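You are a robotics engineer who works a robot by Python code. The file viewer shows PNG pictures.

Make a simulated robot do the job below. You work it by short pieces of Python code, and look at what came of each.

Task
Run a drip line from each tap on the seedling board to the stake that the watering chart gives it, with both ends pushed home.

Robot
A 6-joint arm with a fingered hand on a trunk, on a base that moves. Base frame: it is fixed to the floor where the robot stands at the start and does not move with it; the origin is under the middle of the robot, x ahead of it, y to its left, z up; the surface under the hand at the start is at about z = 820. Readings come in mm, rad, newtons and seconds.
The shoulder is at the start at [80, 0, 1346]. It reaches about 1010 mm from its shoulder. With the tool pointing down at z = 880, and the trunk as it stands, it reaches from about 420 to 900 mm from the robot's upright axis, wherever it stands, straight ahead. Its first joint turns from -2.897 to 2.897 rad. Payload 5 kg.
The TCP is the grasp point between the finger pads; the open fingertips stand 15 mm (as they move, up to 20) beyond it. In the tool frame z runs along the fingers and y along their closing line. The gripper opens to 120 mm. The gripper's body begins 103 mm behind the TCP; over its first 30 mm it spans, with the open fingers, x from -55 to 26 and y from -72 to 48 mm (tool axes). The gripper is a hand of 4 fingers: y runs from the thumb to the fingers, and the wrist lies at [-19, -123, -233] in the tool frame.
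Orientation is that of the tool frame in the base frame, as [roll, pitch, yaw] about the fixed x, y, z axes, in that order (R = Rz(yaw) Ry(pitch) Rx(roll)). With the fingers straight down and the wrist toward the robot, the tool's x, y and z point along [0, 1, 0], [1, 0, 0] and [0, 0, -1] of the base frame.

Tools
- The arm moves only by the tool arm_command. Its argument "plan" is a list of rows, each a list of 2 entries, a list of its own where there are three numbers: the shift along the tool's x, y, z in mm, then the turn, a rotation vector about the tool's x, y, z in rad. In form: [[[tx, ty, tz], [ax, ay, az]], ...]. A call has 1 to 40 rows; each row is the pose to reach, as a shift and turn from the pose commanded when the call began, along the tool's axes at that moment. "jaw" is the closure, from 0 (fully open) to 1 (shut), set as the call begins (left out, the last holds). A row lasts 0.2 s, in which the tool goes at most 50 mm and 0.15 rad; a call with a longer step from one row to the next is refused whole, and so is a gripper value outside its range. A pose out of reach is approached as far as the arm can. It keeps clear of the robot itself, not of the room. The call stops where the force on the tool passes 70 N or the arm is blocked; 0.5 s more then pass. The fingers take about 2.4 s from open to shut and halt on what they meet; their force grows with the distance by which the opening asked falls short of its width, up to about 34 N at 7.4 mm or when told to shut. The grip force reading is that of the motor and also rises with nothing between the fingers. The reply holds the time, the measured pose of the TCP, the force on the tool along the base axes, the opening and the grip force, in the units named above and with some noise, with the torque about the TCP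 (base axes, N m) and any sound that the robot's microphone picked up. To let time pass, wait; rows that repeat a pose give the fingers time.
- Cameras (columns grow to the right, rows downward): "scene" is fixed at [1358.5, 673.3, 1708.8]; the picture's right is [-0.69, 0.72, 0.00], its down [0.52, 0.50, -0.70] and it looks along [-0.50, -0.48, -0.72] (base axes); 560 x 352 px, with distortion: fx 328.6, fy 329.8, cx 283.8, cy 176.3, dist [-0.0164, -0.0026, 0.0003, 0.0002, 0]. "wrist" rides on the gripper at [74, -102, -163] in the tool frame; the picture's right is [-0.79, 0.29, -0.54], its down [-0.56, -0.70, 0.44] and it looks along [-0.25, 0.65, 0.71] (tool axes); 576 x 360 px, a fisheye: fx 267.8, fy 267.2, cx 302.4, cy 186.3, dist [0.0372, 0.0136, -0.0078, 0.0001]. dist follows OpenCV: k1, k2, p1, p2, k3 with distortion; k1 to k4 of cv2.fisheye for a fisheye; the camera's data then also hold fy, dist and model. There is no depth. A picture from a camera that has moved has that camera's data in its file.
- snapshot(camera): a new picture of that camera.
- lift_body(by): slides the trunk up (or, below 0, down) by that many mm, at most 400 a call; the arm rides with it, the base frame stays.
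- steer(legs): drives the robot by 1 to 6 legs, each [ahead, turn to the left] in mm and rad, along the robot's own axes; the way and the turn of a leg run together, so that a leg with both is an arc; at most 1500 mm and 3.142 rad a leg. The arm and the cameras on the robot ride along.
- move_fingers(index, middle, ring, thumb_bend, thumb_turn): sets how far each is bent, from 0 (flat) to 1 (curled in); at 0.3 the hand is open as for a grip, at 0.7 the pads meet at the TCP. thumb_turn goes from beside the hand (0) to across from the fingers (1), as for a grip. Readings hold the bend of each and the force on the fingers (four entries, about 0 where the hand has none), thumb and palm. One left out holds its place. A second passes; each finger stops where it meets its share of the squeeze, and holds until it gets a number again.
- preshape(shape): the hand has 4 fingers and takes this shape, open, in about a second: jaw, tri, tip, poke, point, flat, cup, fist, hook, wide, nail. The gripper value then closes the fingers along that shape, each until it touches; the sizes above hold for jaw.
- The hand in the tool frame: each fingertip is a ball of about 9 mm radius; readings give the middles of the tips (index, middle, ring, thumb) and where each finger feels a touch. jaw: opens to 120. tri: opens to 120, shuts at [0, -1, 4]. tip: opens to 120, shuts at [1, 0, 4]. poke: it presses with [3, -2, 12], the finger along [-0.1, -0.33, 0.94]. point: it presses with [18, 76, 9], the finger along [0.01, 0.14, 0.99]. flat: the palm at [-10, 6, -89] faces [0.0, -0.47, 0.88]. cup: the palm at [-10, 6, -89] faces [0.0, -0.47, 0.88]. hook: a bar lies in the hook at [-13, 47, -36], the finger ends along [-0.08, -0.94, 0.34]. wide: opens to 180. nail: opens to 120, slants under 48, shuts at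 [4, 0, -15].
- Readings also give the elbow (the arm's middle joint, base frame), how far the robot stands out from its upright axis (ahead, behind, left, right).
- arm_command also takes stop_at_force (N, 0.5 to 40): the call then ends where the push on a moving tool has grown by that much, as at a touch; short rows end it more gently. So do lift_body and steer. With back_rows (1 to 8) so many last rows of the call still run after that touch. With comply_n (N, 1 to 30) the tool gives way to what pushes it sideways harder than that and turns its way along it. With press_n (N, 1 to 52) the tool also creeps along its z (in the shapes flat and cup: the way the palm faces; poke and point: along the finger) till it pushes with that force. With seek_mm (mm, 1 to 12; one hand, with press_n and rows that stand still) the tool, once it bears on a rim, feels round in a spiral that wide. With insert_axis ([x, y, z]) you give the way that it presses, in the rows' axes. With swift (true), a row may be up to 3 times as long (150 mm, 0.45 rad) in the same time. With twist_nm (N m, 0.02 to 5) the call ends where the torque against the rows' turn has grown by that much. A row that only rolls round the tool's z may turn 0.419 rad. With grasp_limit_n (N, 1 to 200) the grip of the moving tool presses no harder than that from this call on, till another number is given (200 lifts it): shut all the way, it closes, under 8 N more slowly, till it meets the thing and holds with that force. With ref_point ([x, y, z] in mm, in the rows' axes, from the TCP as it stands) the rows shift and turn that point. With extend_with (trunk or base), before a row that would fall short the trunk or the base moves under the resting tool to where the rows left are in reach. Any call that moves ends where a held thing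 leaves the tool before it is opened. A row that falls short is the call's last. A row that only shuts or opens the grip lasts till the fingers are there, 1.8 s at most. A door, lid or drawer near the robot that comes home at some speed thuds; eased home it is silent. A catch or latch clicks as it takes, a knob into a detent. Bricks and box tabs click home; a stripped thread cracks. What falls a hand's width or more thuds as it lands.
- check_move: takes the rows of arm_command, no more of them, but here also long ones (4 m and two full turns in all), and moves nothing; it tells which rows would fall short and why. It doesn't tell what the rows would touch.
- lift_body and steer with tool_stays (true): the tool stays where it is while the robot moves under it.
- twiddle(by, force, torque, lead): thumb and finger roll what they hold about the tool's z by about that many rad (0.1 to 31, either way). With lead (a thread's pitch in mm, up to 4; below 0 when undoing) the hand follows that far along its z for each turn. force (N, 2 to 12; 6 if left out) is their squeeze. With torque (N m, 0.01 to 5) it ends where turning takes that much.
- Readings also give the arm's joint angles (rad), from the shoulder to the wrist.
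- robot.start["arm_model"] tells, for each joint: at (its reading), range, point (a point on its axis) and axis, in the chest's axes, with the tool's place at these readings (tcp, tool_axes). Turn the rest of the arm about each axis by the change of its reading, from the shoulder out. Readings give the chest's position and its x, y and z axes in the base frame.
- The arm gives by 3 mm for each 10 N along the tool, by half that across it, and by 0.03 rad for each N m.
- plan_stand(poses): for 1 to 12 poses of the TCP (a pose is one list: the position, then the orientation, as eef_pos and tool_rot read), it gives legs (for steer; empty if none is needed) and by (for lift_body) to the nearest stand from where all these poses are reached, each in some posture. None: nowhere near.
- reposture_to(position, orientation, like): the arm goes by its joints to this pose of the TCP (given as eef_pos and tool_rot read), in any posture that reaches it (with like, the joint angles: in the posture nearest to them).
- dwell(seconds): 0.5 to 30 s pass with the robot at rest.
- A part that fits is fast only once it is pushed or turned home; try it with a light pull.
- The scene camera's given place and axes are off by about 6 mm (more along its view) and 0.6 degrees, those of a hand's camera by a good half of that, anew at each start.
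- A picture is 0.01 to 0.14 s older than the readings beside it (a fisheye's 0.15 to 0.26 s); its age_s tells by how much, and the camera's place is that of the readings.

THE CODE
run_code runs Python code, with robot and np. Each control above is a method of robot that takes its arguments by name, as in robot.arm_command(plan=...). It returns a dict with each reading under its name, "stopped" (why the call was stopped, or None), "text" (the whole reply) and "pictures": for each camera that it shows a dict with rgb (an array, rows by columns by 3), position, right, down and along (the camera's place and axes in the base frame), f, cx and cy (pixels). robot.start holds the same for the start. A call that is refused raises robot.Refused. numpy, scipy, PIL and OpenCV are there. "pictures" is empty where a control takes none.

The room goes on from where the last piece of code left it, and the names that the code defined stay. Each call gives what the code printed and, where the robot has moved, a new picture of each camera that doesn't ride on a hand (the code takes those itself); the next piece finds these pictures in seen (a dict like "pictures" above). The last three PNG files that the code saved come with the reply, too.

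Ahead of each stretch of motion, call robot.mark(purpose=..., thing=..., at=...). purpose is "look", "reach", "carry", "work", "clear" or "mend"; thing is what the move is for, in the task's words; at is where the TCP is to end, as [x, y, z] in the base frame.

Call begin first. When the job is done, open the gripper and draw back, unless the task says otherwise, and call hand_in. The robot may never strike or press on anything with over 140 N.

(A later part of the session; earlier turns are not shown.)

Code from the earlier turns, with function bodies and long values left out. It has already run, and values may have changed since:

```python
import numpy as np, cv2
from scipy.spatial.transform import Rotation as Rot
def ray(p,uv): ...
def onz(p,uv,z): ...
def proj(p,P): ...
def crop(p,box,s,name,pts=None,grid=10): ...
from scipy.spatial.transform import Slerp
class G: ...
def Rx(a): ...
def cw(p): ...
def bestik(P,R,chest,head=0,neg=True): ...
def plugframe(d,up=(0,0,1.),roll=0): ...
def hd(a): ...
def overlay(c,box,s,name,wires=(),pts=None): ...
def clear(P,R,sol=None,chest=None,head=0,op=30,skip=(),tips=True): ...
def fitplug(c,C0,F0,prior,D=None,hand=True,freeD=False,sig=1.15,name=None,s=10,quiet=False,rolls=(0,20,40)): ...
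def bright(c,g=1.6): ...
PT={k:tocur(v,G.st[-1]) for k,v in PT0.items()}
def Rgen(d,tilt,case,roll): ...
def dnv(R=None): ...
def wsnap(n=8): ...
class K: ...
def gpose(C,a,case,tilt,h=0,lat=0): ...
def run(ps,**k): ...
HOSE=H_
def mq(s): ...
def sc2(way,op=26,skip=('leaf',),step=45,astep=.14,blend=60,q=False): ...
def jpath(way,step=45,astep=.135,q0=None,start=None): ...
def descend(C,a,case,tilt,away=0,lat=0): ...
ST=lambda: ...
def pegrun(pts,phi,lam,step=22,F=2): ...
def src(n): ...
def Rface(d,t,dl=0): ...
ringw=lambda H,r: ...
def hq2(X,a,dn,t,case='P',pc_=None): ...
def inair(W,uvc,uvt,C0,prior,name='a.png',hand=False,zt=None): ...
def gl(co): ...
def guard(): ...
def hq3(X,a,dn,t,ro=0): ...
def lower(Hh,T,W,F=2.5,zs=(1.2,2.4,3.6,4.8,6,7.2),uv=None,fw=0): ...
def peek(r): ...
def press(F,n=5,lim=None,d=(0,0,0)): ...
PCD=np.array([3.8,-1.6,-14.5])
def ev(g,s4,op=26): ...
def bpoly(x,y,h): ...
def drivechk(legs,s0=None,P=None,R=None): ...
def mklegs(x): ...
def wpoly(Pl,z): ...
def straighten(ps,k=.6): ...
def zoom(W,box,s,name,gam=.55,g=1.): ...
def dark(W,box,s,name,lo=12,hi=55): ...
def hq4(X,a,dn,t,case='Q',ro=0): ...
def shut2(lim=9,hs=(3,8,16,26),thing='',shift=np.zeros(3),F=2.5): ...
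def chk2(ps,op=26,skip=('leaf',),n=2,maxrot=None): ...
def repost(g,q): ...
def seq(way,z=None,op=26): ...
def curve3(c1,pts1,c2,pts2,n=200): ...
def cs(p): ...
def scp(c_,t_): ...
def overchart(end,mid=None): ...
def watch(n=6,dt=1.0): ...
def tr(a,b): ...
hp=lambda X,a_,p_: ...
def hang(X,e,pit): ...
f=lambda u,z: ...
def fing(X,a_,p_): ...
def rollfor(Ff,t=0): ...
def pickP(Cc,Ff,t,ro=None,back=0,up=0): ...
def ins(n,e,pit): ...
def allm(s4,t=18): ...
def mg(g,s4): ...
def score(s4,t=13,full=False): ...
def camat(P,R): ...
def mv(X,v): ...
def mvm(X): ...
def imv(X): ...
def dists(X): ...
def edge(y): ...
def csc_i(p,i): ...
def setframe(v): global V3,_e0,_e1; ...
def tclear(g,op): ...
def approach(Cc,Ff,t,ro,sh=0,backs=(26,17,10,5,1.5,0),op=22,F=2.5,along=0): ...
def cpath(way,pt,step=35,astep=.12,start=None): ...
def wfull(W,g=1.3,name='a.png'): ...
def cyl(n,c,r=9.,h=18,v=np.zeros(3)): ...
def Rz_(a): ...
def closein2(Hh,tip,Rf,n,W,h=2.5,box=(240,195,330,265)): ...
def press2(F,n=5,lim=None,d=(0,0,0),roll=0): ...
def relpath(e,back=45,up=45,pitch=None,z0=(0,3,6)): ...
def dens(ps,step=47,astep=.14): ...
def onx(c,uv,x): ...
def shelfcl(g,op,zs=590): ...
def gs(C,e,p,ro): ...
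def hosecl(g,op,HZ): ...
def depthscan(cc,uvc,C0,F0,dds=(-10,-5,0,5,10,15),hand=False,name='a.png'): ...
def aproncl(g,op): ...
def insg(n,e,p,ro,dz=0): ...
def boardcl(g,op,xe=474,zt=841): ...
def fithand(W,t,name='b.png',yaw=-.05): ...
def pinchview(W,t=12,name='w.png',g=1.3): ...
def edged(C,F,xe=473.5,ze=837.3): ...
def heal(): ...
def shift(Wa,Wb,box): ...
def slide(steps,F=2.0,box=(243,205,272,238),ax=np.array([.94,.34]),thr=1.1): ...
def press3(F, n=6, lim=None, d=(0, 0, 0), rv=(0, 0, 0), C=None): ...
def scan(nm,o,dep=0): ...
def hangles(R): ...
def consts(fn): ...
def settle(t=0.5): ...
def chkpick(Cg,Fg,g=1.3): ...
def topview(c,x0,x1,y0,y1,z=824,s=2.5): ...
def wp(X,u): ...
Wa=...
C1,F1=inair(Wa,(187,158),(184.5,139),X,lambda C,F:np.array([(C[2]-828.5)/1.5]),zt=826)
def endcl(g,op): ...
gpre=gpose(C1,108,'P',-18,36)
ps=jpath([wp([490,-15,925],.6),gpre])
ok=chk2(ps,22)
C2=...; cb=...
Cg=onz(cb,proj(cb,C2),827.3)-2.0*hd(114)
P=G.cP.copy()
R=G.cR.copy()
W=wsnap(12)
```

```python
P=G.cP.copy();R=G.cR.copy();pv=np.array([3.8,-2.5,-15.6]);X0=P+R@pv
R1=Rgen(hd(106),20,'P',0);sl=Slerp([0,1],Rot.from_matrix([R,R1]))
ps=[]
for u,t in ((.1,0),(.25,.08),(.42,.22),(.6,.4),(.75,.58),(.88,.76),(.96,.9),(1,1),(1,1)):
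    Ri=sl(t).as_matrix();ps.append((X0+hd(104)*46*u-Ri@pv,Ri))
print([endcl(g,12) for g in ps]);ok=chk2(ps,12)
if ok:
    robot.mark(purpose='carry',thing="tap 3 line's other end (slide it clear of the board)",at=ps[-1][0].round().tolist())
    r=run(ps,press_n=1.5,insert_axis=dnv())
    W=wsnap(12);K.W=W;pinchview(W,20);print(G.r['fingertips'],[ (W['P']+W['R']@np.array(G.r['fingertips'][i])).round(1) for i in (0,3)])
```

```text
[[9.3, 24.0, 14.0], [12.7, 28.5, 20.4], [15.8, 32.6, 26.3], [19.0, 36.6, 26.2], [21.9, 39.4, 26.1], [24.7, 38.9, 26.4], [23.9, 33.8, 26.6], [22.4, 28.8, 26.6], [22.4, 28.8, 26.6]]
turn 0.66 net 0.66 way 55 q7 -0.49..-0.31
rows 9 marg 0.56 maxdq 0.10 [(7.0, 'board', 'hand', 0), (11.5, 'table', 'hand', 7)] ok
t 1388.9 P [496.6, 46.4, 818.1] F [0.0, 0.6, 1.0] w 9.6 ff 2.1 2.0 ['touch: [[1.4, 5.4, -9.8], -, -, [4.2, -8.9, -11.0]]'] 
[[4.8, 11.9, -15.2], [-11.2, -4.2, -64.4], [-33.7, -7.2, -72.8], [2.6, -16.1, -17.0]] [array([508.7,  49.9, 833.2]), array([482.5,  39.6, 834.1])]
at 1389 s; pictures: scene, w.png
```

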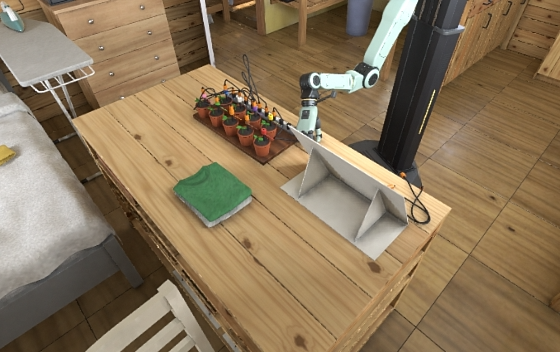

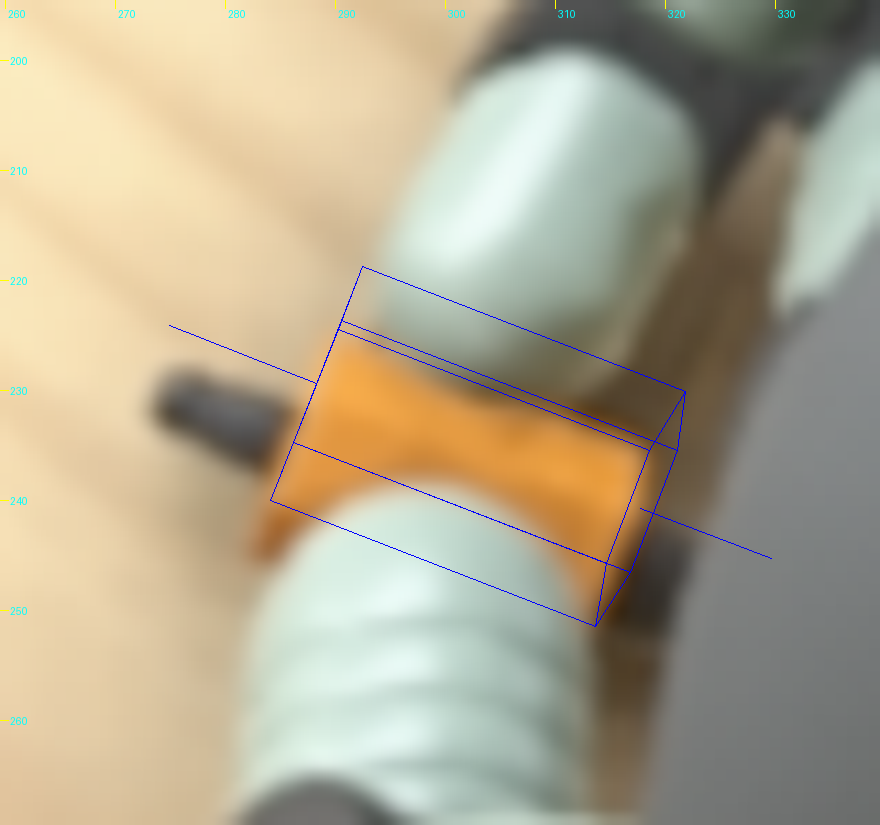

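```python
P=G.cP.copy();R=G.cR.copy();X0=P+R@pv;R2=Rgen(hd(106),18,'P',-2)
robot.mark(purpose='reach',thing="tap 3 line's other end (deeper pinch)",at=(P-[0,0,4]).round().tolist())
r=run([(P,R)]*2,jaw=1-21/120)
r=run([(X0-R2@pv-hd(106)*1.0,R2)]*6,press_n=6,insert_axis=dnv())
W=wsnap(12);K.W=W;pinchview(W,18);print(G.r['fingertips'],[ (W['P']+W['R']@np.array(G.r['fingertips'][i])).round(1) for i in (0,3)])
```

```text
t 1390.3 P [496.6, 46.4, 817.9] F [-0.8, -0.4, -0.7] w 21.7 ff 0.0 0.0 ['mean force: [-0.03, -0.2, 0.18]'] 
t 1391.8 P [498.8, 43.5, 813.9] F [-0.4, -0.5, 7.6] w 21.6 ff 0.0 7.3 ['mean force: [-1.17, -0.51, 5.75]', 'touch: [-, -, -, [-1.8, -22.6, -6.6]]'] 
[[3.9, 19.7, -14.5], [-10.2, -4.3, -55.7], [-33.3, -8.3, -64.9], [3.0, -19.9, -16.2]] [array([516.4,  48.7, 831.8]), array([478.7,  36.5, 831.5])]
at 1392 s; pictures: scene, w.png
```

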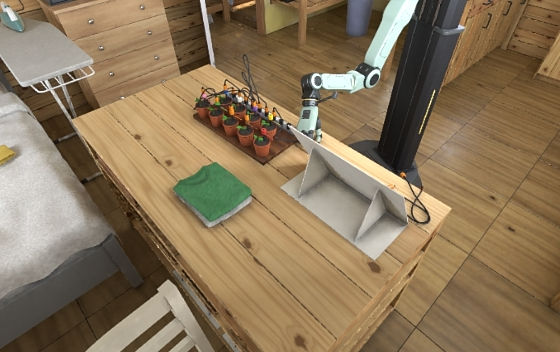

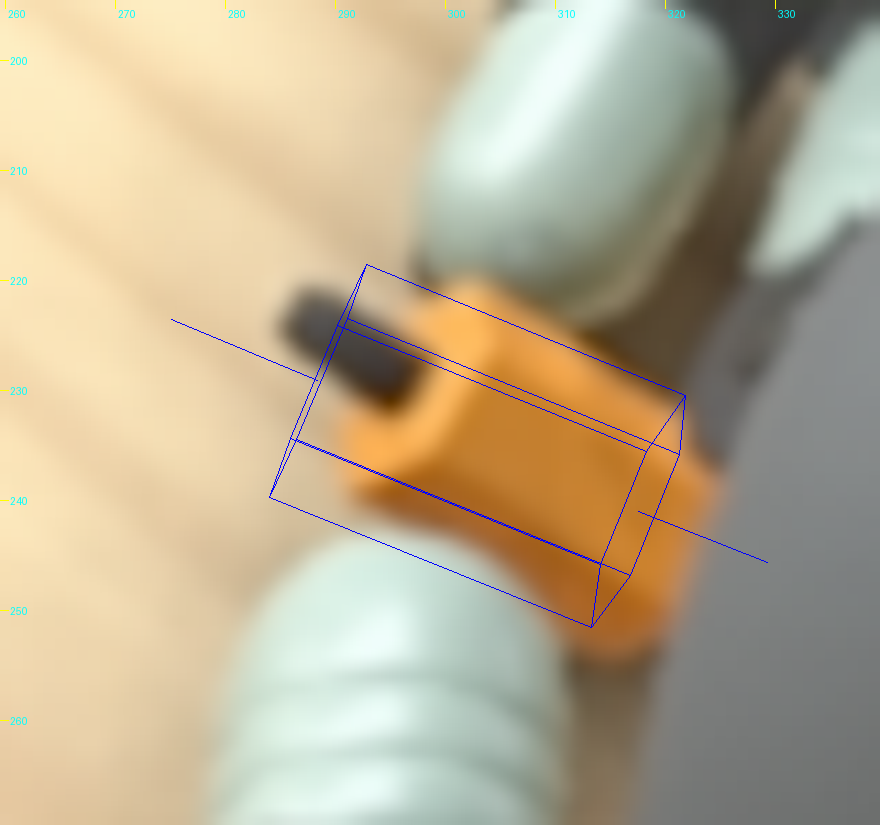

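```python
c=cw(W);X=onz(c,(306.5,238.5),827.3);T=onz(c,(285.5,223),827.3);print(X,T)
C3,F3=inair(W,(306.5,238.5),(285.5,223),X,lambda C,F:np.array([(C[2]-827.3)/.7,F[2,0]/.08]),zt=827.3,hand=False)
```

```text
[498.55  39.19 827.3 ] [498.89  58.09 827.3 ]
cost 0.314 [500.7  37.9 827.3] heading 91.8 dn 2.6
at 1392 s; pictures: a.png
```

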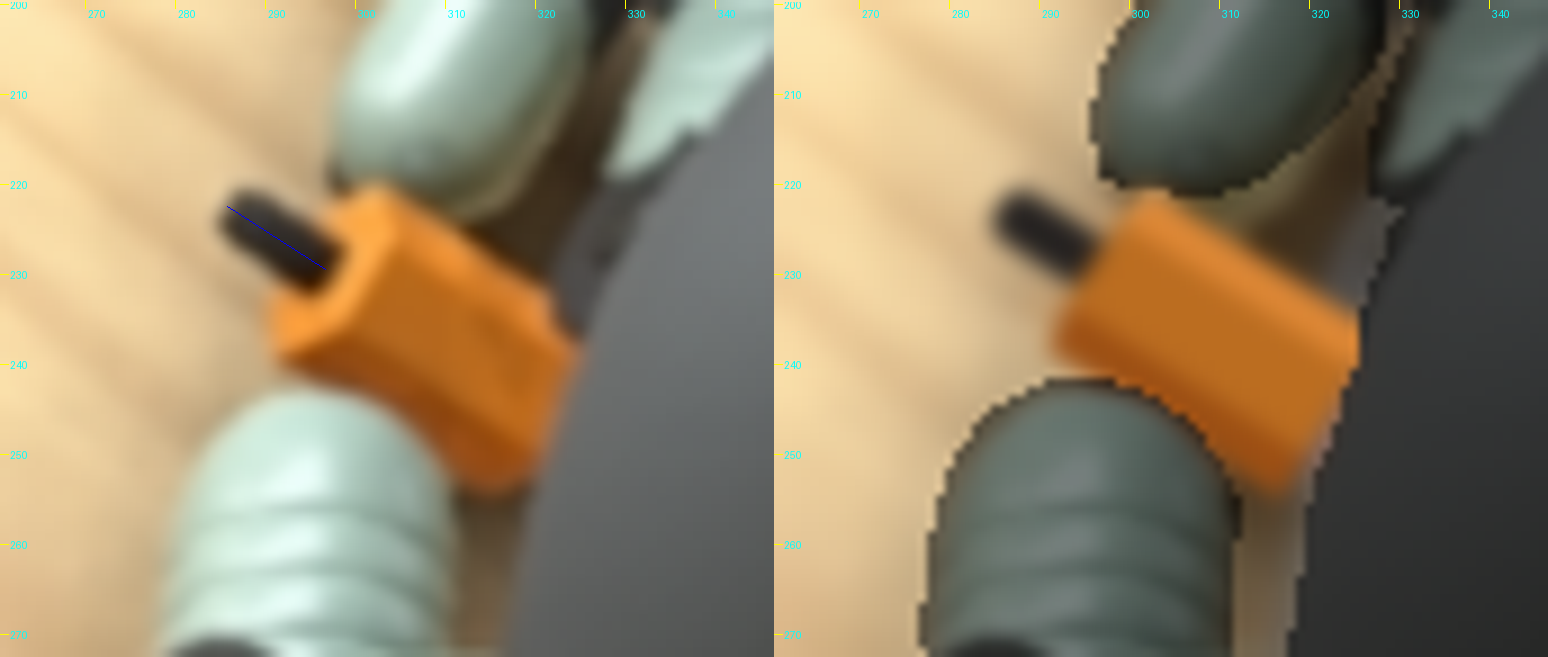

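```python
def prior_tab(C,F):
    d=F[:,0];s=d[2];low=C[2]-11*abs(s)-7*np.sqrt(1-s*s);return np.array([(low-820.5)/.7])
d0=np.cos(.35)*hd(106)+[0,0,np.sin(.35)];X=onz(c,(306.5,238.5),830.8)
C3,F3,k=fitplug(c,X,plugframe(d0),prior_tab,name='a.png',quiet=True,sig=1.25,rolls=(0,20,40),s=9,hand=False)
d=F3[:,0];print(k,C3.round(1),np.degrees(np.arctan2(d[1],d[0])),np.degrees(np.arcsin(d[2])),'tool',(W['R'].T@(C3-W['P'])).round(1),(W['R'].T@d).round(2))
```

```text
0.16096455798926745 [498.3  38.7 830.2] 112.35882780147497 26.82527110645084 tool [ -0.7  -0.5 -15.2] [ 0.98 -0.08 -0.16]
at 1392 s; pictures: a.png
```

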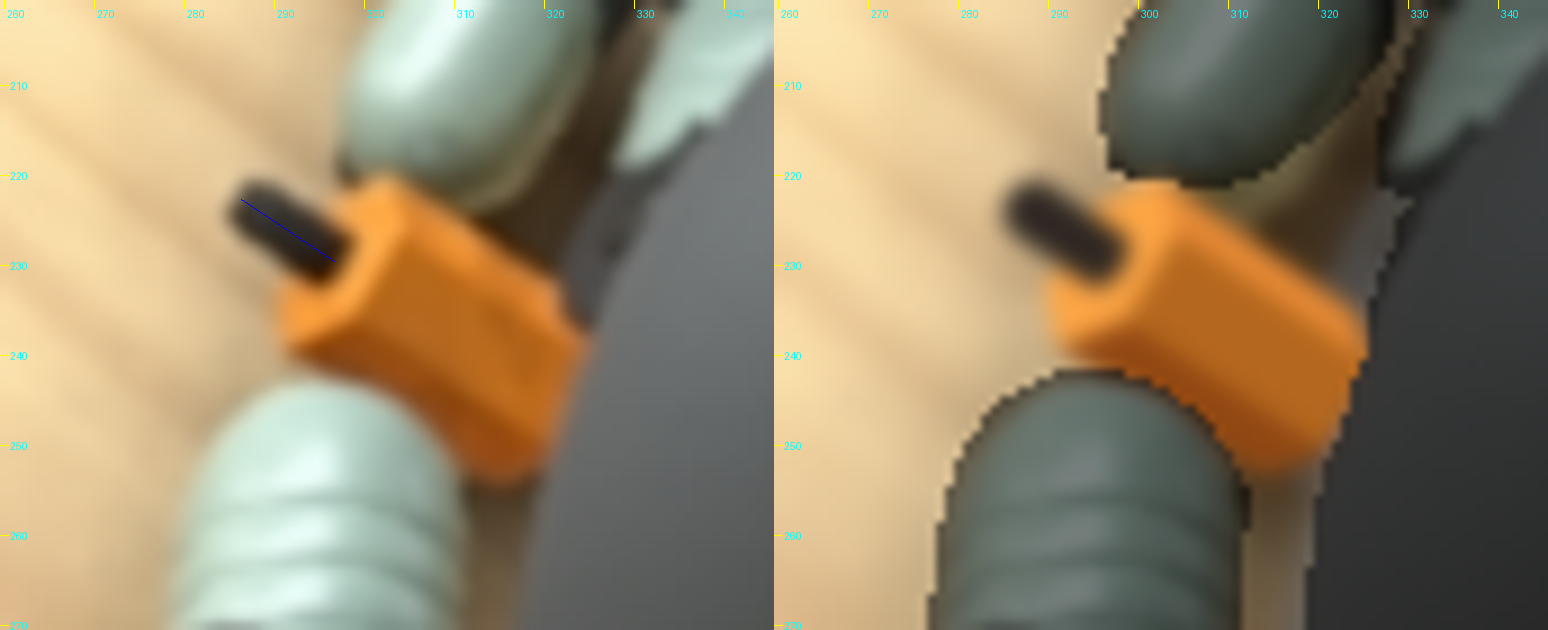

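```python
K.Ch=PCD.copy()
for e in (-20,-5,10,25):
  for p in (5,15,28):
    g=insg('white',e,p,4);s=bestik(*g,G.chest,G.head)
    print(e,p,None if s is None else round(float(mq(s)),2),[x for x in clear(*g,s,G.chest,G.head,10,('white','leaf'))][:3],{k:hosecl(g,10,np.array(v)) for k,v in HOSE.items()})
print({k:PT[k].round() for k in PT})
```

```text
-20 5 0.11 [(-19.1, 'h_A', 'hand'), (-10.0, 'h_C', 'hand'), (7.4, 'h_D', 'hand')] {'D': 7.7, 'C': -9.7, 'E': 88.7, 'A': -18.8}
-20 15 0.4 [(-20.3, 'h_A', 'hand'), (-10.1, 'h_C', 'hand'), (11.3, 'h_D', 'hand')] {'D': 11.6, 'C': -9.8, 'E': 88.8, 'A': -20.0}
-20 28 0.69 [(-16.8, 'h_A', 'hand'), (-10.2, 'h_C', 'hand'), (15.3, 'h_D', 'hand')] {'D': 15.6, 'C': -9.9, 'E': 88.8, 'A': -16.5}
-5 5 -0.09 [(-19.3, 'h_A', 'hand'), (-7.7, 'h_C', 'hand'), (1.2, 'h_D', 'hand')] {'D': 1.5, 'C': -7.4, 'E': 83.4, 'A': -19.0}
-5 15 0.16 [(-11.8, 'h_A', 'hand'), (-7.8, 'h_C', 'hand'), (7.2, 'h_D', 'hand')] {'D': 7.5, 'C': -7.5, 'E': 85.9, 'A': -11.5}
-5 28 0.41 [(-8.0, 'h_C', 'hand'), (-6.3, 'h_A', 'hand'), (13.1, 'h_D', 'hand')] {'D': 13.4, 'C': -7.7, 'E': 85.7, 'A': -6.0}
10 5 None [(-7.3, 'h_C', 'hand'), (-1.4, 'h_A', 'hand'), (-0.5, 'h_D', 'hand')] {'D': -0.2, 'C': -7.0, 'E': 58.1, 'A': -1.1}
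10 15 None [(-5.8, 'h_C', 'hand'), (-1.9, 'h_A', 'hand'), (6.3, 'h_D', 'hand')] {'D': 6.6, 'C': -5.5, 'E': 63.7, 'A': -1.6}
10 28 None [(-5.3, 'h_C', 'hand'), (0.3, 'h_A', 'hand'), (13.5, 'h_D', 'hand')] {'D': 13.8, 'C': -5.0, 'E': 78.0, 'A': 0.6}
25 5 None [(-7.4, 'h_C', 'hand'), (0.2, 'h_D', 'hand'), (11.4, 'board', 'cam')] {'D': 0.5, 'C': -7.1, 'E': 32.3, 'A': 13.8}
25 15 None [(-4.3, 'h_C', 'hand'), (7.4, 'h_D', 'hand'), (12.6, 'blue', 'hand')] {'D': 7.7, 'C': -4.0, 'E': 35.9, 'A': 15.1}
25 28 None [(-2.1, 'h_C', 'hand'), (14.1, 'blue', 'hand'), (16.6, 'h_D', 'hand')] {'D': 16.9, 'C': -1.8, 'E': 54.5, 'A': 17.4}
{'yellow': array([ 595., -124.,  944.]), 'purple': array([ 594., -219.,  944.]), 'orange': array([ 679., -267.,  944.]), 'red': array([681., -77., 944.]), 'brown': array([ 680., -172.,  944.]), 'blue': array([ 592., -409.,  944.]), 't1': array([526., -86., 881.]), 't2': array([ 526., -131.,  881.]), 't3': array([ 525., -176.,  881.]), 't4': array([ 525., -221.,  881.]), 't5': array([ 525., -266.,  881.]), 't6': array([ 524., -311.,  881.]), 'green': array([ 678., -362.,  944.]), 'pink': array([ 677., -457.,  944.]), 'white': array([ 593., -314.,  944.]), 't7': array([ 524., -356.,  881.]), 't8': array([ 523., -401.,  881.]), 't9': array([ 523., -445.,  881.]), 'A1': array([479., 556., 828.]), 'A2': array([518., 550., 828.]), 'C1': array([786.,  -6., 828.]), 'C2': array([793.,  33., 828.]), 'D1': array([ 825., -278.,  828.]), 'D2': array([ 861., -265.,  828.]), 'E1': array([974., 255., 829.]), 'E2': array([945., 282., 829.]), 'F1': array([1019.,  132.,  828.]), 'F2': array([980., 142., 828.]), 'chTL': array([ 761.,  521., 1083.])}
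at 1392 s; pictures: none, as the robot has not moved
```

```python
P=G.P.copy();R=G.cR.copy();X0=G.cP+R@pv;R2=Rgen(hd(109),19,'P',2)
X1=X0-hd(109)*5.5+hd(19)*1.2
r=run([(X0+[0,0,3.5]-R@pv,R),(X1+[0,0,3.5]-R2@pv,R2),(X1+[0,0,2]-R2@pv,R2)])
r=run([(G.cP.copy(),G.cR.copy())]*5,press_n=3,insert_axis=dnv(),jaw=1.0,grasp_limit_n=8)
W=wsnap(12);K.W=W;pinchview(W,5);print(G.r['fingertips'],[ (W['P']+W['R']@np.array(G.r['fingertips'][i])).round(1) for i in (0,3)])
```

```text
t 1392.9 P [498.9, 39.7, 815.8] F [0.1, 1.2, 4.1] w 21.6 ff 2.3 1.8 ['touch: [[-1.2, 21.9, -6.6], -, -, [-3.7, -13.4, -6.0]]'] 
t 1394.4 P [499.9, 38.3, 813.8] F [0.1, -0.5, 0.1] w 8.9 ff 0.6 0.3 ['mean force: [0.25, 0.03, 2.42]', 'touch: [[-1.6, 13.3, -8.9], -, -, -]'] 
[[5.0, 11.6, -15.3], [-11.0, -3.8, -64.4], [-33.4, -8.5, -73.6], [3.4, -16.9, -16.5]] [array([511.3,  43.7, 828. ]), array([485. ,  32.6, 829.7])]
at 1394 s; pictures: scene, w.png
```

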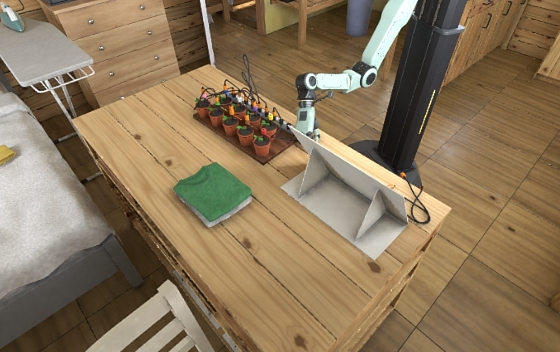

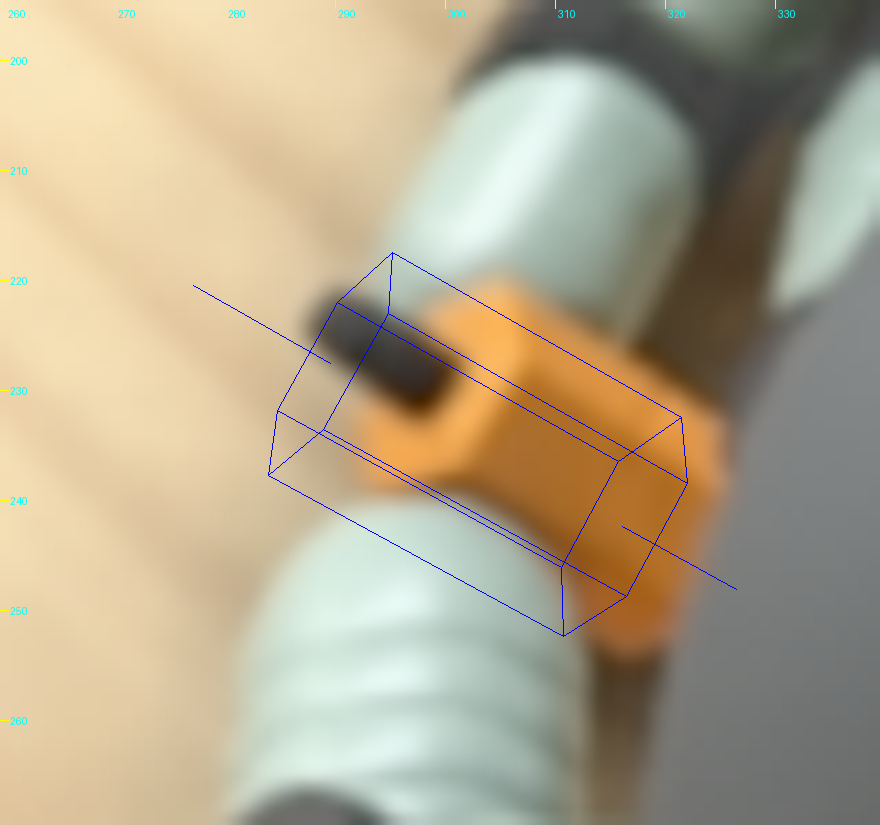

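```python
robot.mark(purpose='mend',thing="tap 3 line's other end",at=[499,35,825])
R=G.cR.copy();X0=G.cP+R@pv;R2=Rgen(hd(109),0,'P',3);sl=Slerp([0,1],Rot.from_matrix([R,R2]))
ps=[]
for z,u in ((1.5,0),(4,.35),(6,.7),(7,1),(7,1),(7,1)):
    Ri=sl(u).as_matrix();ps.append((X0+[0,0,z]-hd(109)*3*u-Ri@pv,Ri))
r=run(ps,jaw=1-24/120)
W=wsnap(12);K.W=W;crop(bright(W,1.1),(250,185,350,285),9,'w.png')
```

```text
t 1396.0 P [500.8, 30.5, 820.0] F [0.5, 0.7, -0.5] w 23.7 ff 0.0 0.1 ['mean force: [0.09, -0.44, 0.52]']
at 1396 s; pictures: scene, w.png
```

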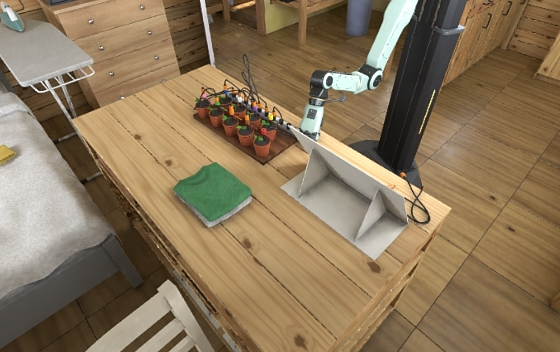

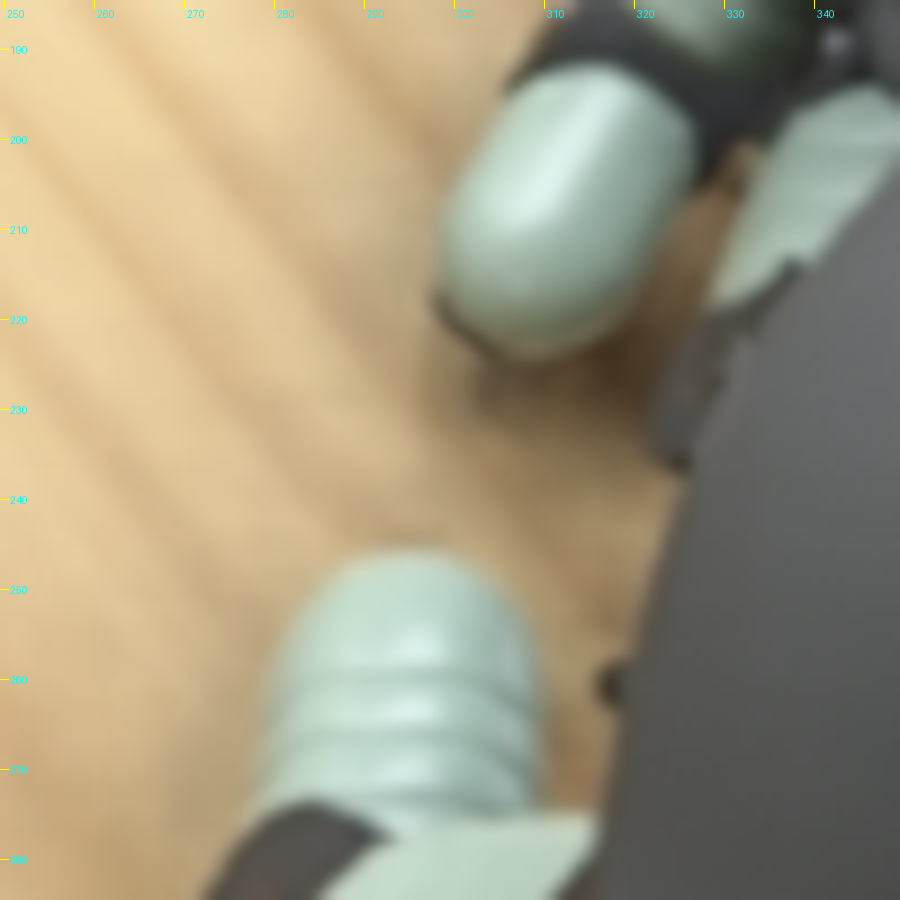

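```python
for a in (100,120,140,160):
    R=Rgen(hd(a),20,'P',0);X=PT['t1']+7*hd(a)+[0,0,7.5];g=(X-R@np.array([3.8,-1.8,-16]),R);s=bestik(*g,G.chest,G.head)
    print(a,round(float(mq(s)),2),clear(*g,s,G.chest,G.head,10,('t1','leaf'))[:3])
gpre=gpose(C2,110,'P',-18,30)
sl=Slerp([0,1],Rot.from_matrix([G.cR,gpre[1]]))
ps=cpath([wp([503,20,853],.6),gpre],PCD);ok=chk2(ps,22);print([endcl(g,22) for g in ps])
if ok:
    robot.mark(purpose='reach',thing="tap 3 line's other end",at=gpose(C2,110,'P',-18)[0].round().tolist())
    r=run(ps+[ps[-1]]*2,jaw=1-22/120);Wb=wsnap(12);cb=cw(Wb);u=proj(cb,C2);print(u);crop(bright(Wb,1.1),(220,190,340,300),8,'w.png')
```

```text
100 0.47 [(-11.7, 'labels', 'hand'), (-1.8, 'pots', 'hand'), (-0.7, 'yellow', 'hand')]
120 0.35 [(-9.0, 'labels', 'hand'), (-8.1, 'yellow', 'hand'), (-1.8, 'pots', 'hand')]
140 0.25 [(-6.1, 'yellow', 'hand'), (-5.0, 'labels', 'hand'), (-3.7, 'h_A', 'hand')]
Traceback (most recent call last):
  File "code852", line 3, in <module>
    print(a,round(float(mq(s)),2),clear(*g,s,G.chest,G.head,10,('t1','leaf'))[:3])
                        ~~^^^
  File "code407", line 2, in mq
    def mq(s): q=s[0];return min(s[1],q[1]-q2min(q[0])+.05,1.95-abs(q[0]),q[3]-.25)
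                 ~^^^
TypeError: 'NoneType' object is not subscriptable
at 1396 s; pictures: none, as the robot has not moved
```

```python
ca=cw(Wa)
def tang(c,ua,ub,x=526.):
    o=np.array(c['position']);D=[]
    for u in (ua,ub):
        d=ray(c,np.array(u,float));d=np.array(d[1] if isinstance(d,tuple) else d);D.append(d)
    a=[np.arctan2(d[2],d[0]) for d in D];m=np.mean(a);L=(x-o[0])/np.cos(m);return round(o[2]+L*np.sin(m),1),round(L*np.sin(abs(a[0]-a[1])/2),1)
print('pipe',tang(ca,(199.3,207),(223.2,207)),'cap',tang(ca,(204.3,195),(219.6,195)))
print('ends',onx(ca,(212,185.7),520),onx(ca,(212,203),516),onx(ca,(233.5,239.3),526.4))
gpre=gpose(C2,110,'P',-18,30)
sl=Slerp([0,1],Rot.from_matrix([G.cR,gpre[1]]))
ps=cpath([wp([503,20,853],.6),gpre],PCD);ok=chk2(ps,22);print([min(endcl(g,22)) for g in ps])
if ok:
    robot.mark(purpose='reach',thing="tap 3 line's other end",at=gpose(C2,110,'P',-18)[0].round().tolist())
    r=run(ps+[ps[-1]]*2,jaw=1-22/120);Wb=wsnap(12);cb=cw(Wb);u=proj(cb,C2);print(u);crop(bright(Wb,1.1),(220,190,340,300),8,'w.png')
```

```text
pipe (np.float64(849.5), np.float64(13.0)) cap (np.float64(849.6), np.float64(8.3))
ends [520.   -32.56 853.74] [516.   -50.18 858.14] [526.4  -86.61 880.05]
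turn 0.32 net 0.32 way 49 q7 -0.50..-0.40
rows 5 marg 0.56 maxdq 0.07 [(24.9, 'board', 'hand', 4), (30.1, 'table', 'hand', 0)] ok
[27.0, 30.5, 31.8, 26.4, 24.0]
t 1397.5 P [509.2, -7.5, 846.0] F [-0.3, 0.5, -0.7] w 22.6 ff 0.0 0.1 ['mean force: [-0.49, 0.11, 0.1]'] 
[270.73 241.04]
at 1398 s; pictures: scene, w.png
```

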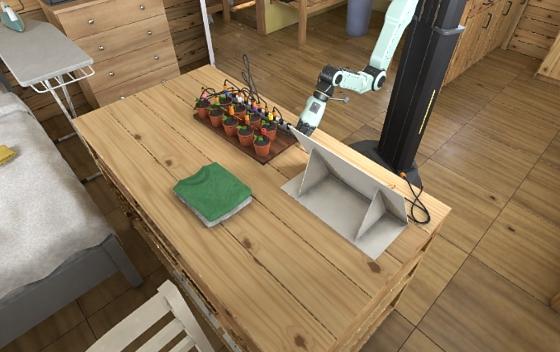

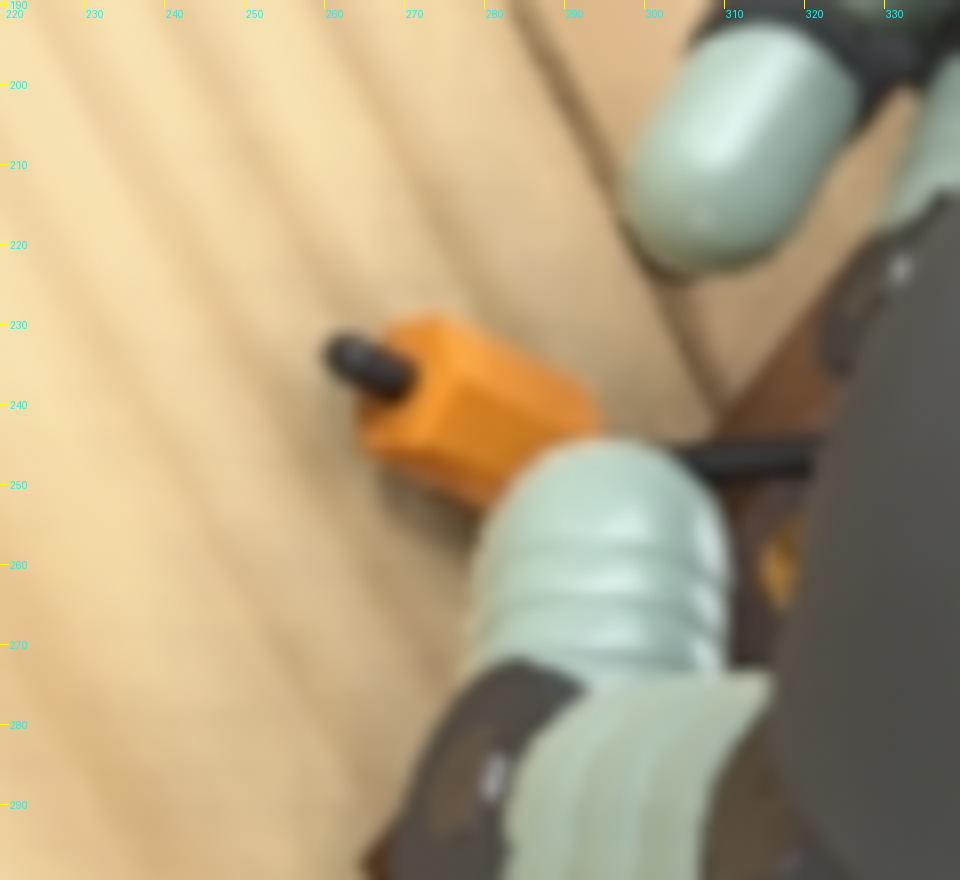

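```python
X=onz(cb,(280,242),827.3)
C2,F2=inair(Wb,(280,242),(261,233),X,lambda C,F:np.array([(C[2]-827.0)/.7,F[2,0]/.05]),zt=827.3,hand=True)
a2=np.degrees(np.arctan2(F2[1,0],F2[0,0]))
for a in (105,115,125):
    for t in (-18,-24,-30): print(a,t,endcl(gpose(C2-1.5*F2[:,0],a,'P',t),20))
```

```text
cost 0.141 [513.4  -7.7 826.8] heading 126.9 dn -0.9
105 -18 [3.5, 10.9, 3.3]
105 -24 [6.8, 15.9, 4.5]
105 -30 [10.7, 21.1, 5.6]
115 -18 [4.6, 13.6, -3.3]
115 -24 [8.0, 18.2, -2.2]
115 -30 [11.9, 23.0, -1.2]
125 -18 [6.7, 17.0, -9.1]
125 -24 [9.9, 21.1, -8.4]
125 -30 [13.5, 25.4, -7.6]
at 1398 s; pictures: a.png
```

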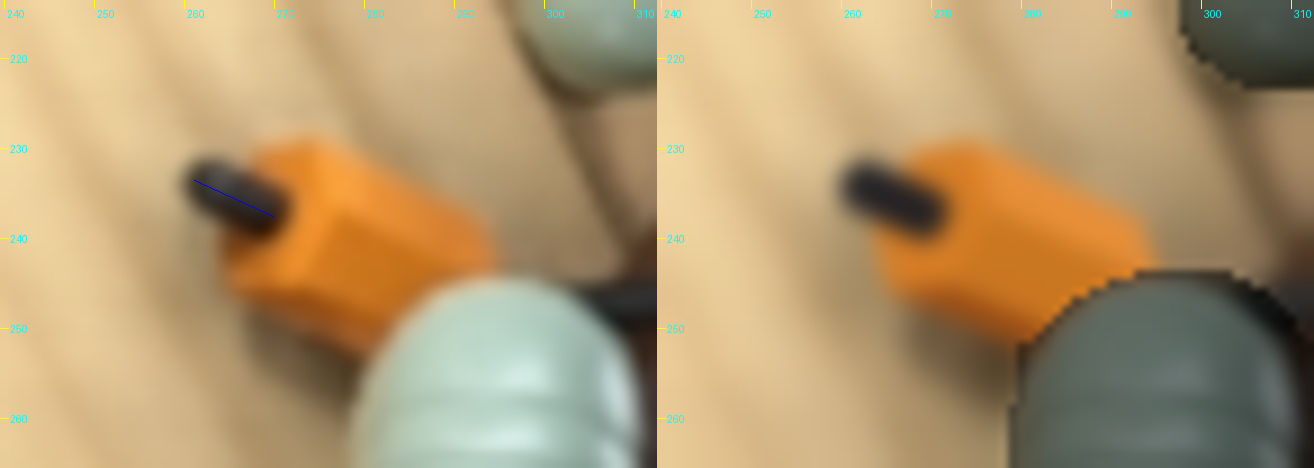

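```python
Cg=onz(cb,proj(cb,C2),827.3)-1.5*hd(115);print(Cg,endcl(gpose(Cg,104,'P',-21),22))
dz=descend(Cg,104,'P',-21)
```

```text
[513.57  -8.84 827.3 ] [5.0, 13.2, 4.4]
t 1400.0 P [516.6, -14.0, 818.0] F [0.5, 0.2, 1.9] w 22.6 ff 1.2 0.0 ['touch: [[9.4, 15.5, -4.4], -, -, -]'] stopped in row 8: the force on the tool changed by as much as was aske
touch [array([529.1,  -0.2, 818.7]), None, None, None] dz 0.0
at 1400 s; pictures: scene, w.png
```

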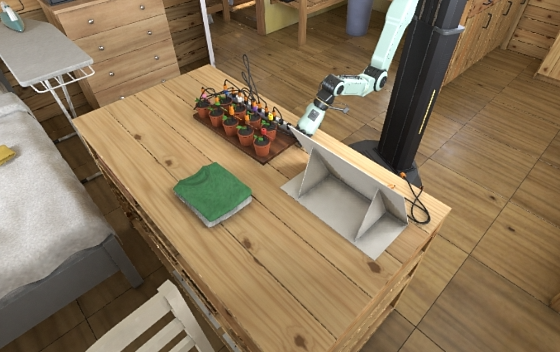

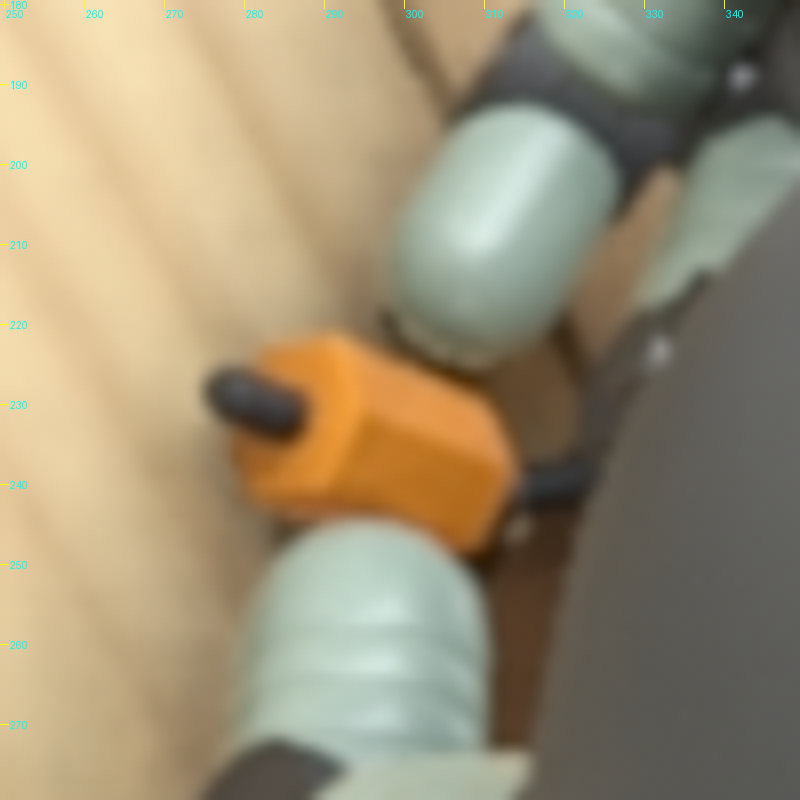

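```python
P=G.cP.copy();R=G.cR.copy()
r=run([(P+hd(104)*0.8,R)]*6,press_n=4.5,insert_axis=dnv(),jaw=1.0,grasp_limit_n=8)
W=wsnap(12);K.W=W;pinchview(W,-21);print(G.r['fingertips'],[ (W['P']+W['R']@np.array(G.r['fingertips'][i])).round(1) for i in (0,3)])
```

```text
t 1402.5 P [517.8, -13.3, 818.1] F [2.2, 0.5, 5.8] w 9.9 ff 10.7 5.8 ['mean force: [1.46, 0.61, 4.93]', 'touch: [[5.6, 5.9, -8.1], -, -, [4.9, -9.3, -13.5]]'] 
[[5.2, 12.9, -14.9], [-11.1, -2.7, -69.4], [-33.1, -5.8, -78.4], [3.9, -16.4, -17.1]] [array([528. ,  -0.7, 830.2]), array([499.7,  -8.3, 832.7])]
at 1403 s; pictures: scene, w.png
```

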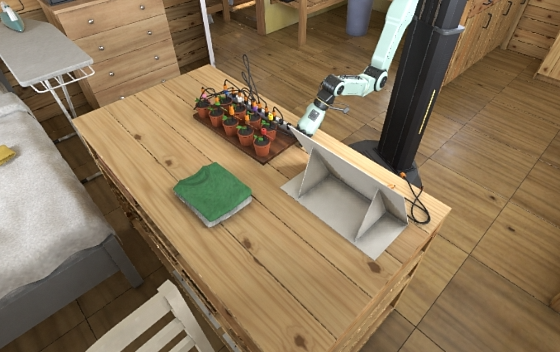

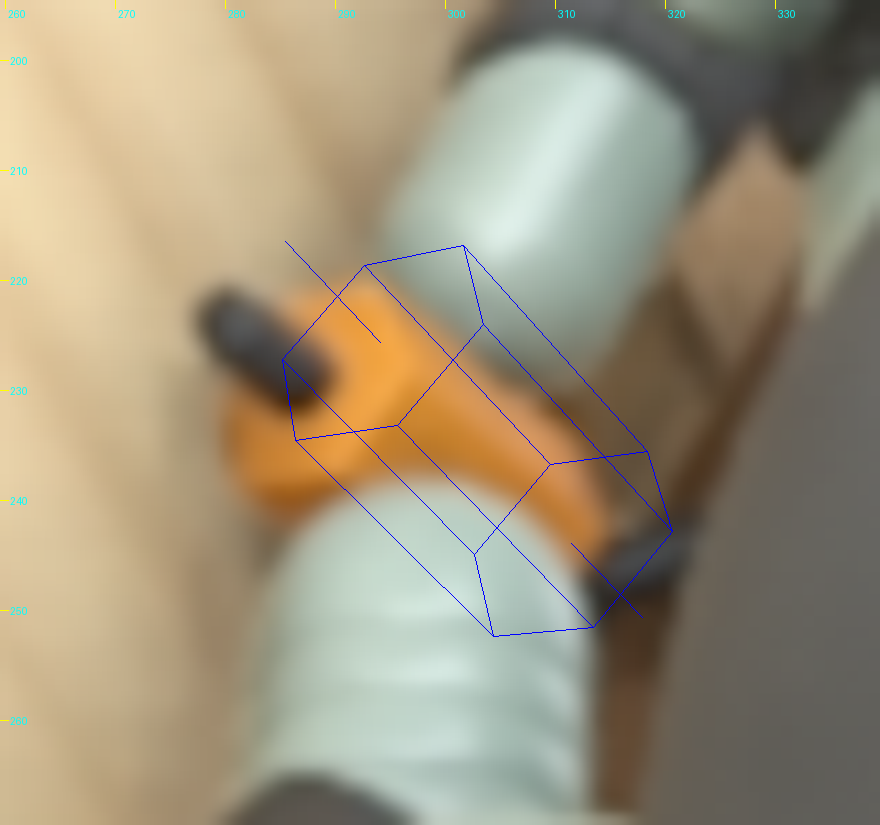

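```python
P=G.P.copy();R=G.cR.copy();X0=P+R@pv;R2=Rgen(hd(92),4,'P',0);sl=Slerp([0,1],Rot.from_matrix([R,R2]))
Xt=np.array([526.,-43,886]);ps=[]
for z,w,u in ((2,0,0),(9,0,0),(19,0,.05),(31,.03,.15),(44,.15,.35),(53,.45,.6),(56,.8,.85),(Xt[2]-X0[2],1,1),(Xt[2]-X0[2],1,1),(Xt[2]-X0[2],1,1)):
    Ri=sl(u).as_matrix();X=X0+(Xt-X0)*[w,w,0]+[0,0,z];ps.append((X-Ri@pv,Ri))
print([min(endcl(g,12)) for g in ps]);ok=chk2(ps,12)
g=(np.array([526,-43,868.])-R2@pv,R2);print(clear(*g,None,None,0,10,('leaf',))[:4],endcl(g,10))
if ok:
    robot.mark(purpose='carry',thing="tap 3 line's other end (seat it in the fingers on the pipe's end)",at=g[0].round().tolist())
    r=run(ps);W=wsnap(12);K.W=W;c=cw(W)
    L=[np.array([[[526+r_*np.cos(a),y,849.5+r_*np.sin(a)],[526+r_*np.cos(a+.4),y,849.5+r_*np.sin(a+.4)]] for a in np.arange(0,6.3,.4)]) for y,r_ in((-33,8.3),(-50.5,13))]
    overlay(cw(bright(W,1.2)),(245,195,345,290),9,'w.png',L)
```

```text
[7.6, 10.4, 16.1, 19.5, 19.7, 19.4, 18.2, 13.4, 13.4, 13.4]
turn 0.48 net 0.48 way 78 q7 -0.39..-0.18
rows 10 marg 0.54 maxdq 0.09 [(1.4, 'board', 'hand', 0), (5.3, 'labels', 'hand', 7)] ok
[(-8.6, 'board', 'hand'), (2.0, 'labels', 'hand'), (4.7, 't1', 'hand'), (10.5, 'pots', 'hand')] [1.9, -0.7, 19.8]
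t 1404.6 P [529.2, -45.3, 871.3] F [0.1, 0.4, 0.3] w 8.1 ff 3.2 3.3 ['mean force: [0.25, 0.09, -0.21]', 'touch: [[1.2, 5.1, -9.5], -, -, [1.6, -9.6, -10.6]]']
at 1405 s; pictures: scene, w.png
```

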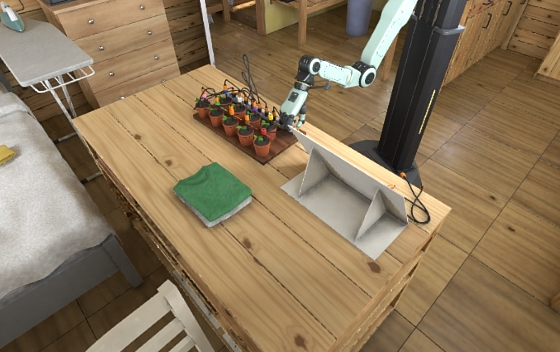

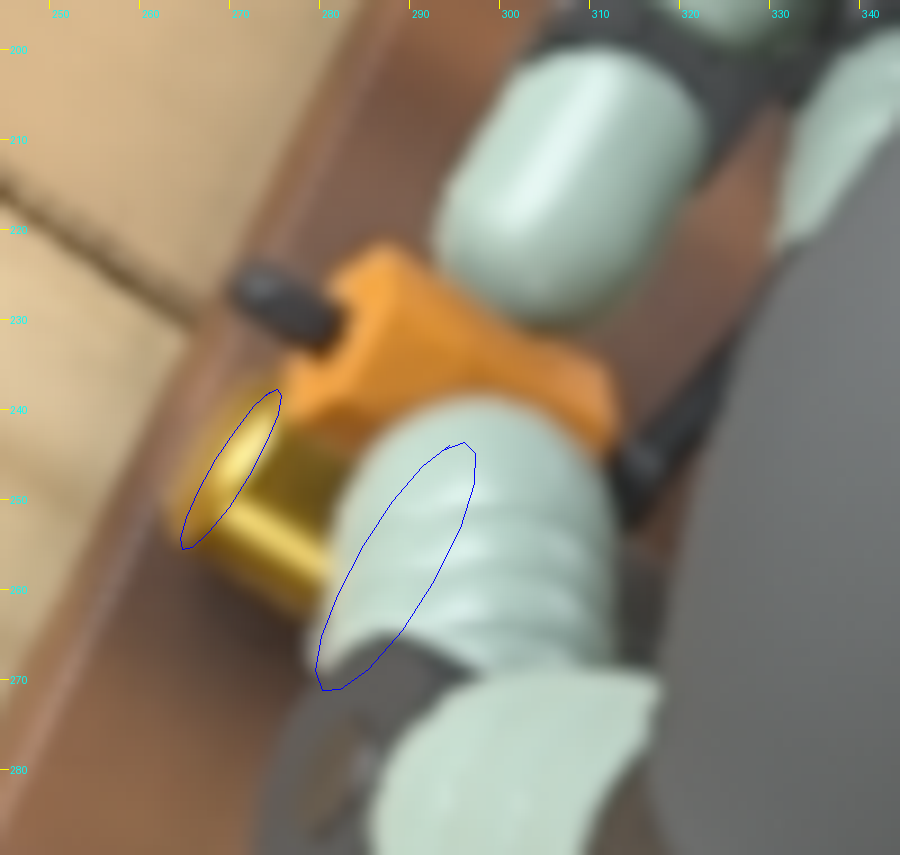

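```python
R=G.cR.copy();X0=G.cP+R@pv;off=G.cP-W['P']
ps=[(np.array([526,-46.3,z])+off*.5-R@pv,R) for z in (882,879,877)]
r=run(ps,stop_at_force=2.5)
r=run([(G.cP.copy(),R)]*9,press_n=7,insert_axis=dnv(),jaw=1.0,grasp_limit_n=4)
W=wsnap(12);K.W=W;pinchview(W,18);print(G.r['fingertips'],[ (W['P']+W['R']@np.array(G.r['fingertips'][i])).round(1) for i in (0,3)])
```

```text
t 1405.6 P [528.0, -49.8, 860.5] F [-0.3, -0.4, -0.2] w 8.1 ff 3.0 3.4 ['touch: [[0.7, 5.6, -8.5], -, -, [2.3, -8.6, -11.9]]'] 
t 1407.6 P [529.3, -48.0, 858.2] F [1.0, 2.0, 6.7] w 7.5 ff 6.8 5.8 ['mean force: [0.28, 1.55, 5.02]', 'touch: [[3.5, 3.9, -11.6], -, -, [5.0, -9.4, -11.2]]'] 
[[5.7, 10.2, -15.5], [-11.3, -3.9, -64.3], [-33.6, -7.3, -74.1], [2.9, -15.5, -16.2]] [array([538.1, -44.3, 873.4]), array([512.5, -48. , 873.8])]
at 1408 s; pictures: scene, w.png
```

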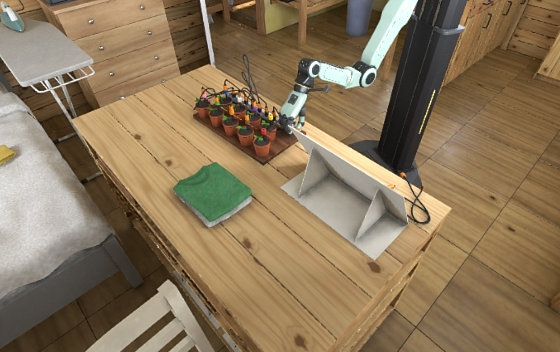

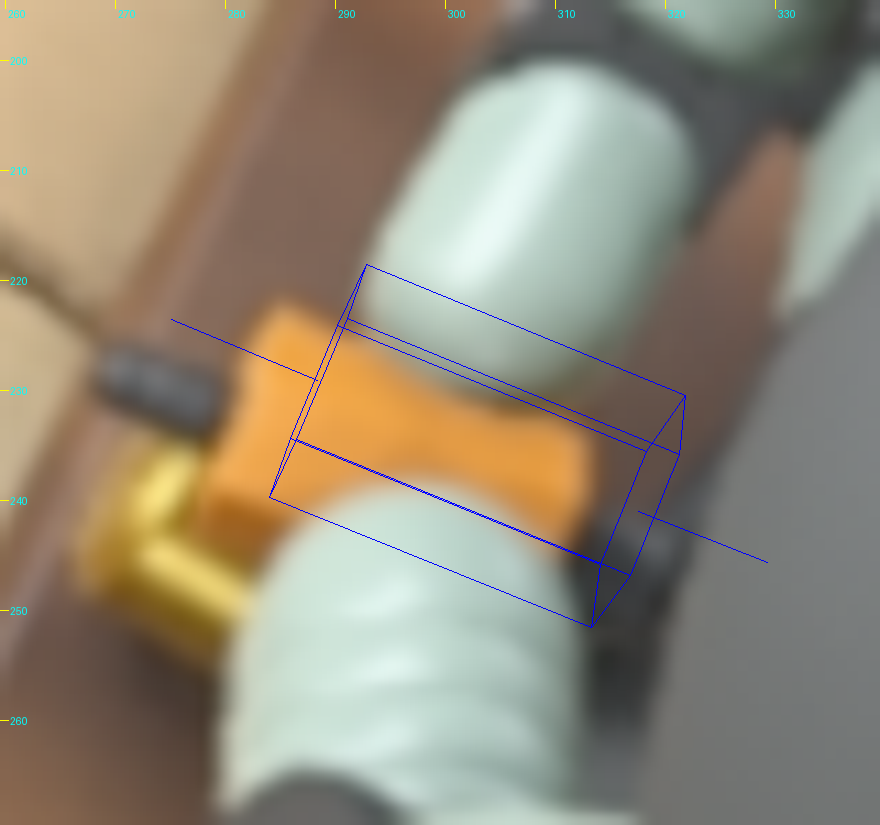

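```python
P=G.cP.copy();R=G.cR.copy()
r=run([(P+np.array([0,1.,-2.])*min(1,(i+1)/2),R) for i in range(5)],press_n=4,insert_axis=dnv(),jaw=1-12.5/120)
W=wsnap(12);K.W=W;pinchview(W,18);print(G.r['fingertips'],[ (W['P']+W['R']@np.array(G.r['fingertips'][i])).round(1) for i in (0,3)])
```

```text
t 1408.8 P [528.1, -48.9, 854.1] F [-0.8, 0.4, 0.0] w 11.8 ff 0.3 0.4 ['mean force: [-0.25, 0.36, 0.68]', 'touch: [-, -, -, [3.1, -10.5, -13.4]]'] 
[[5.4, 12.6, -16.0], [-11.3, -3.9, -64.3], [-33.6, -7.3, -74.1], [3.1, -19.5, -15.8]] [array([540.6, -45.1, 871.8]), array([508.6, -48.5, 871.4])]
at 1409 s; pictures: scene, w.png
```

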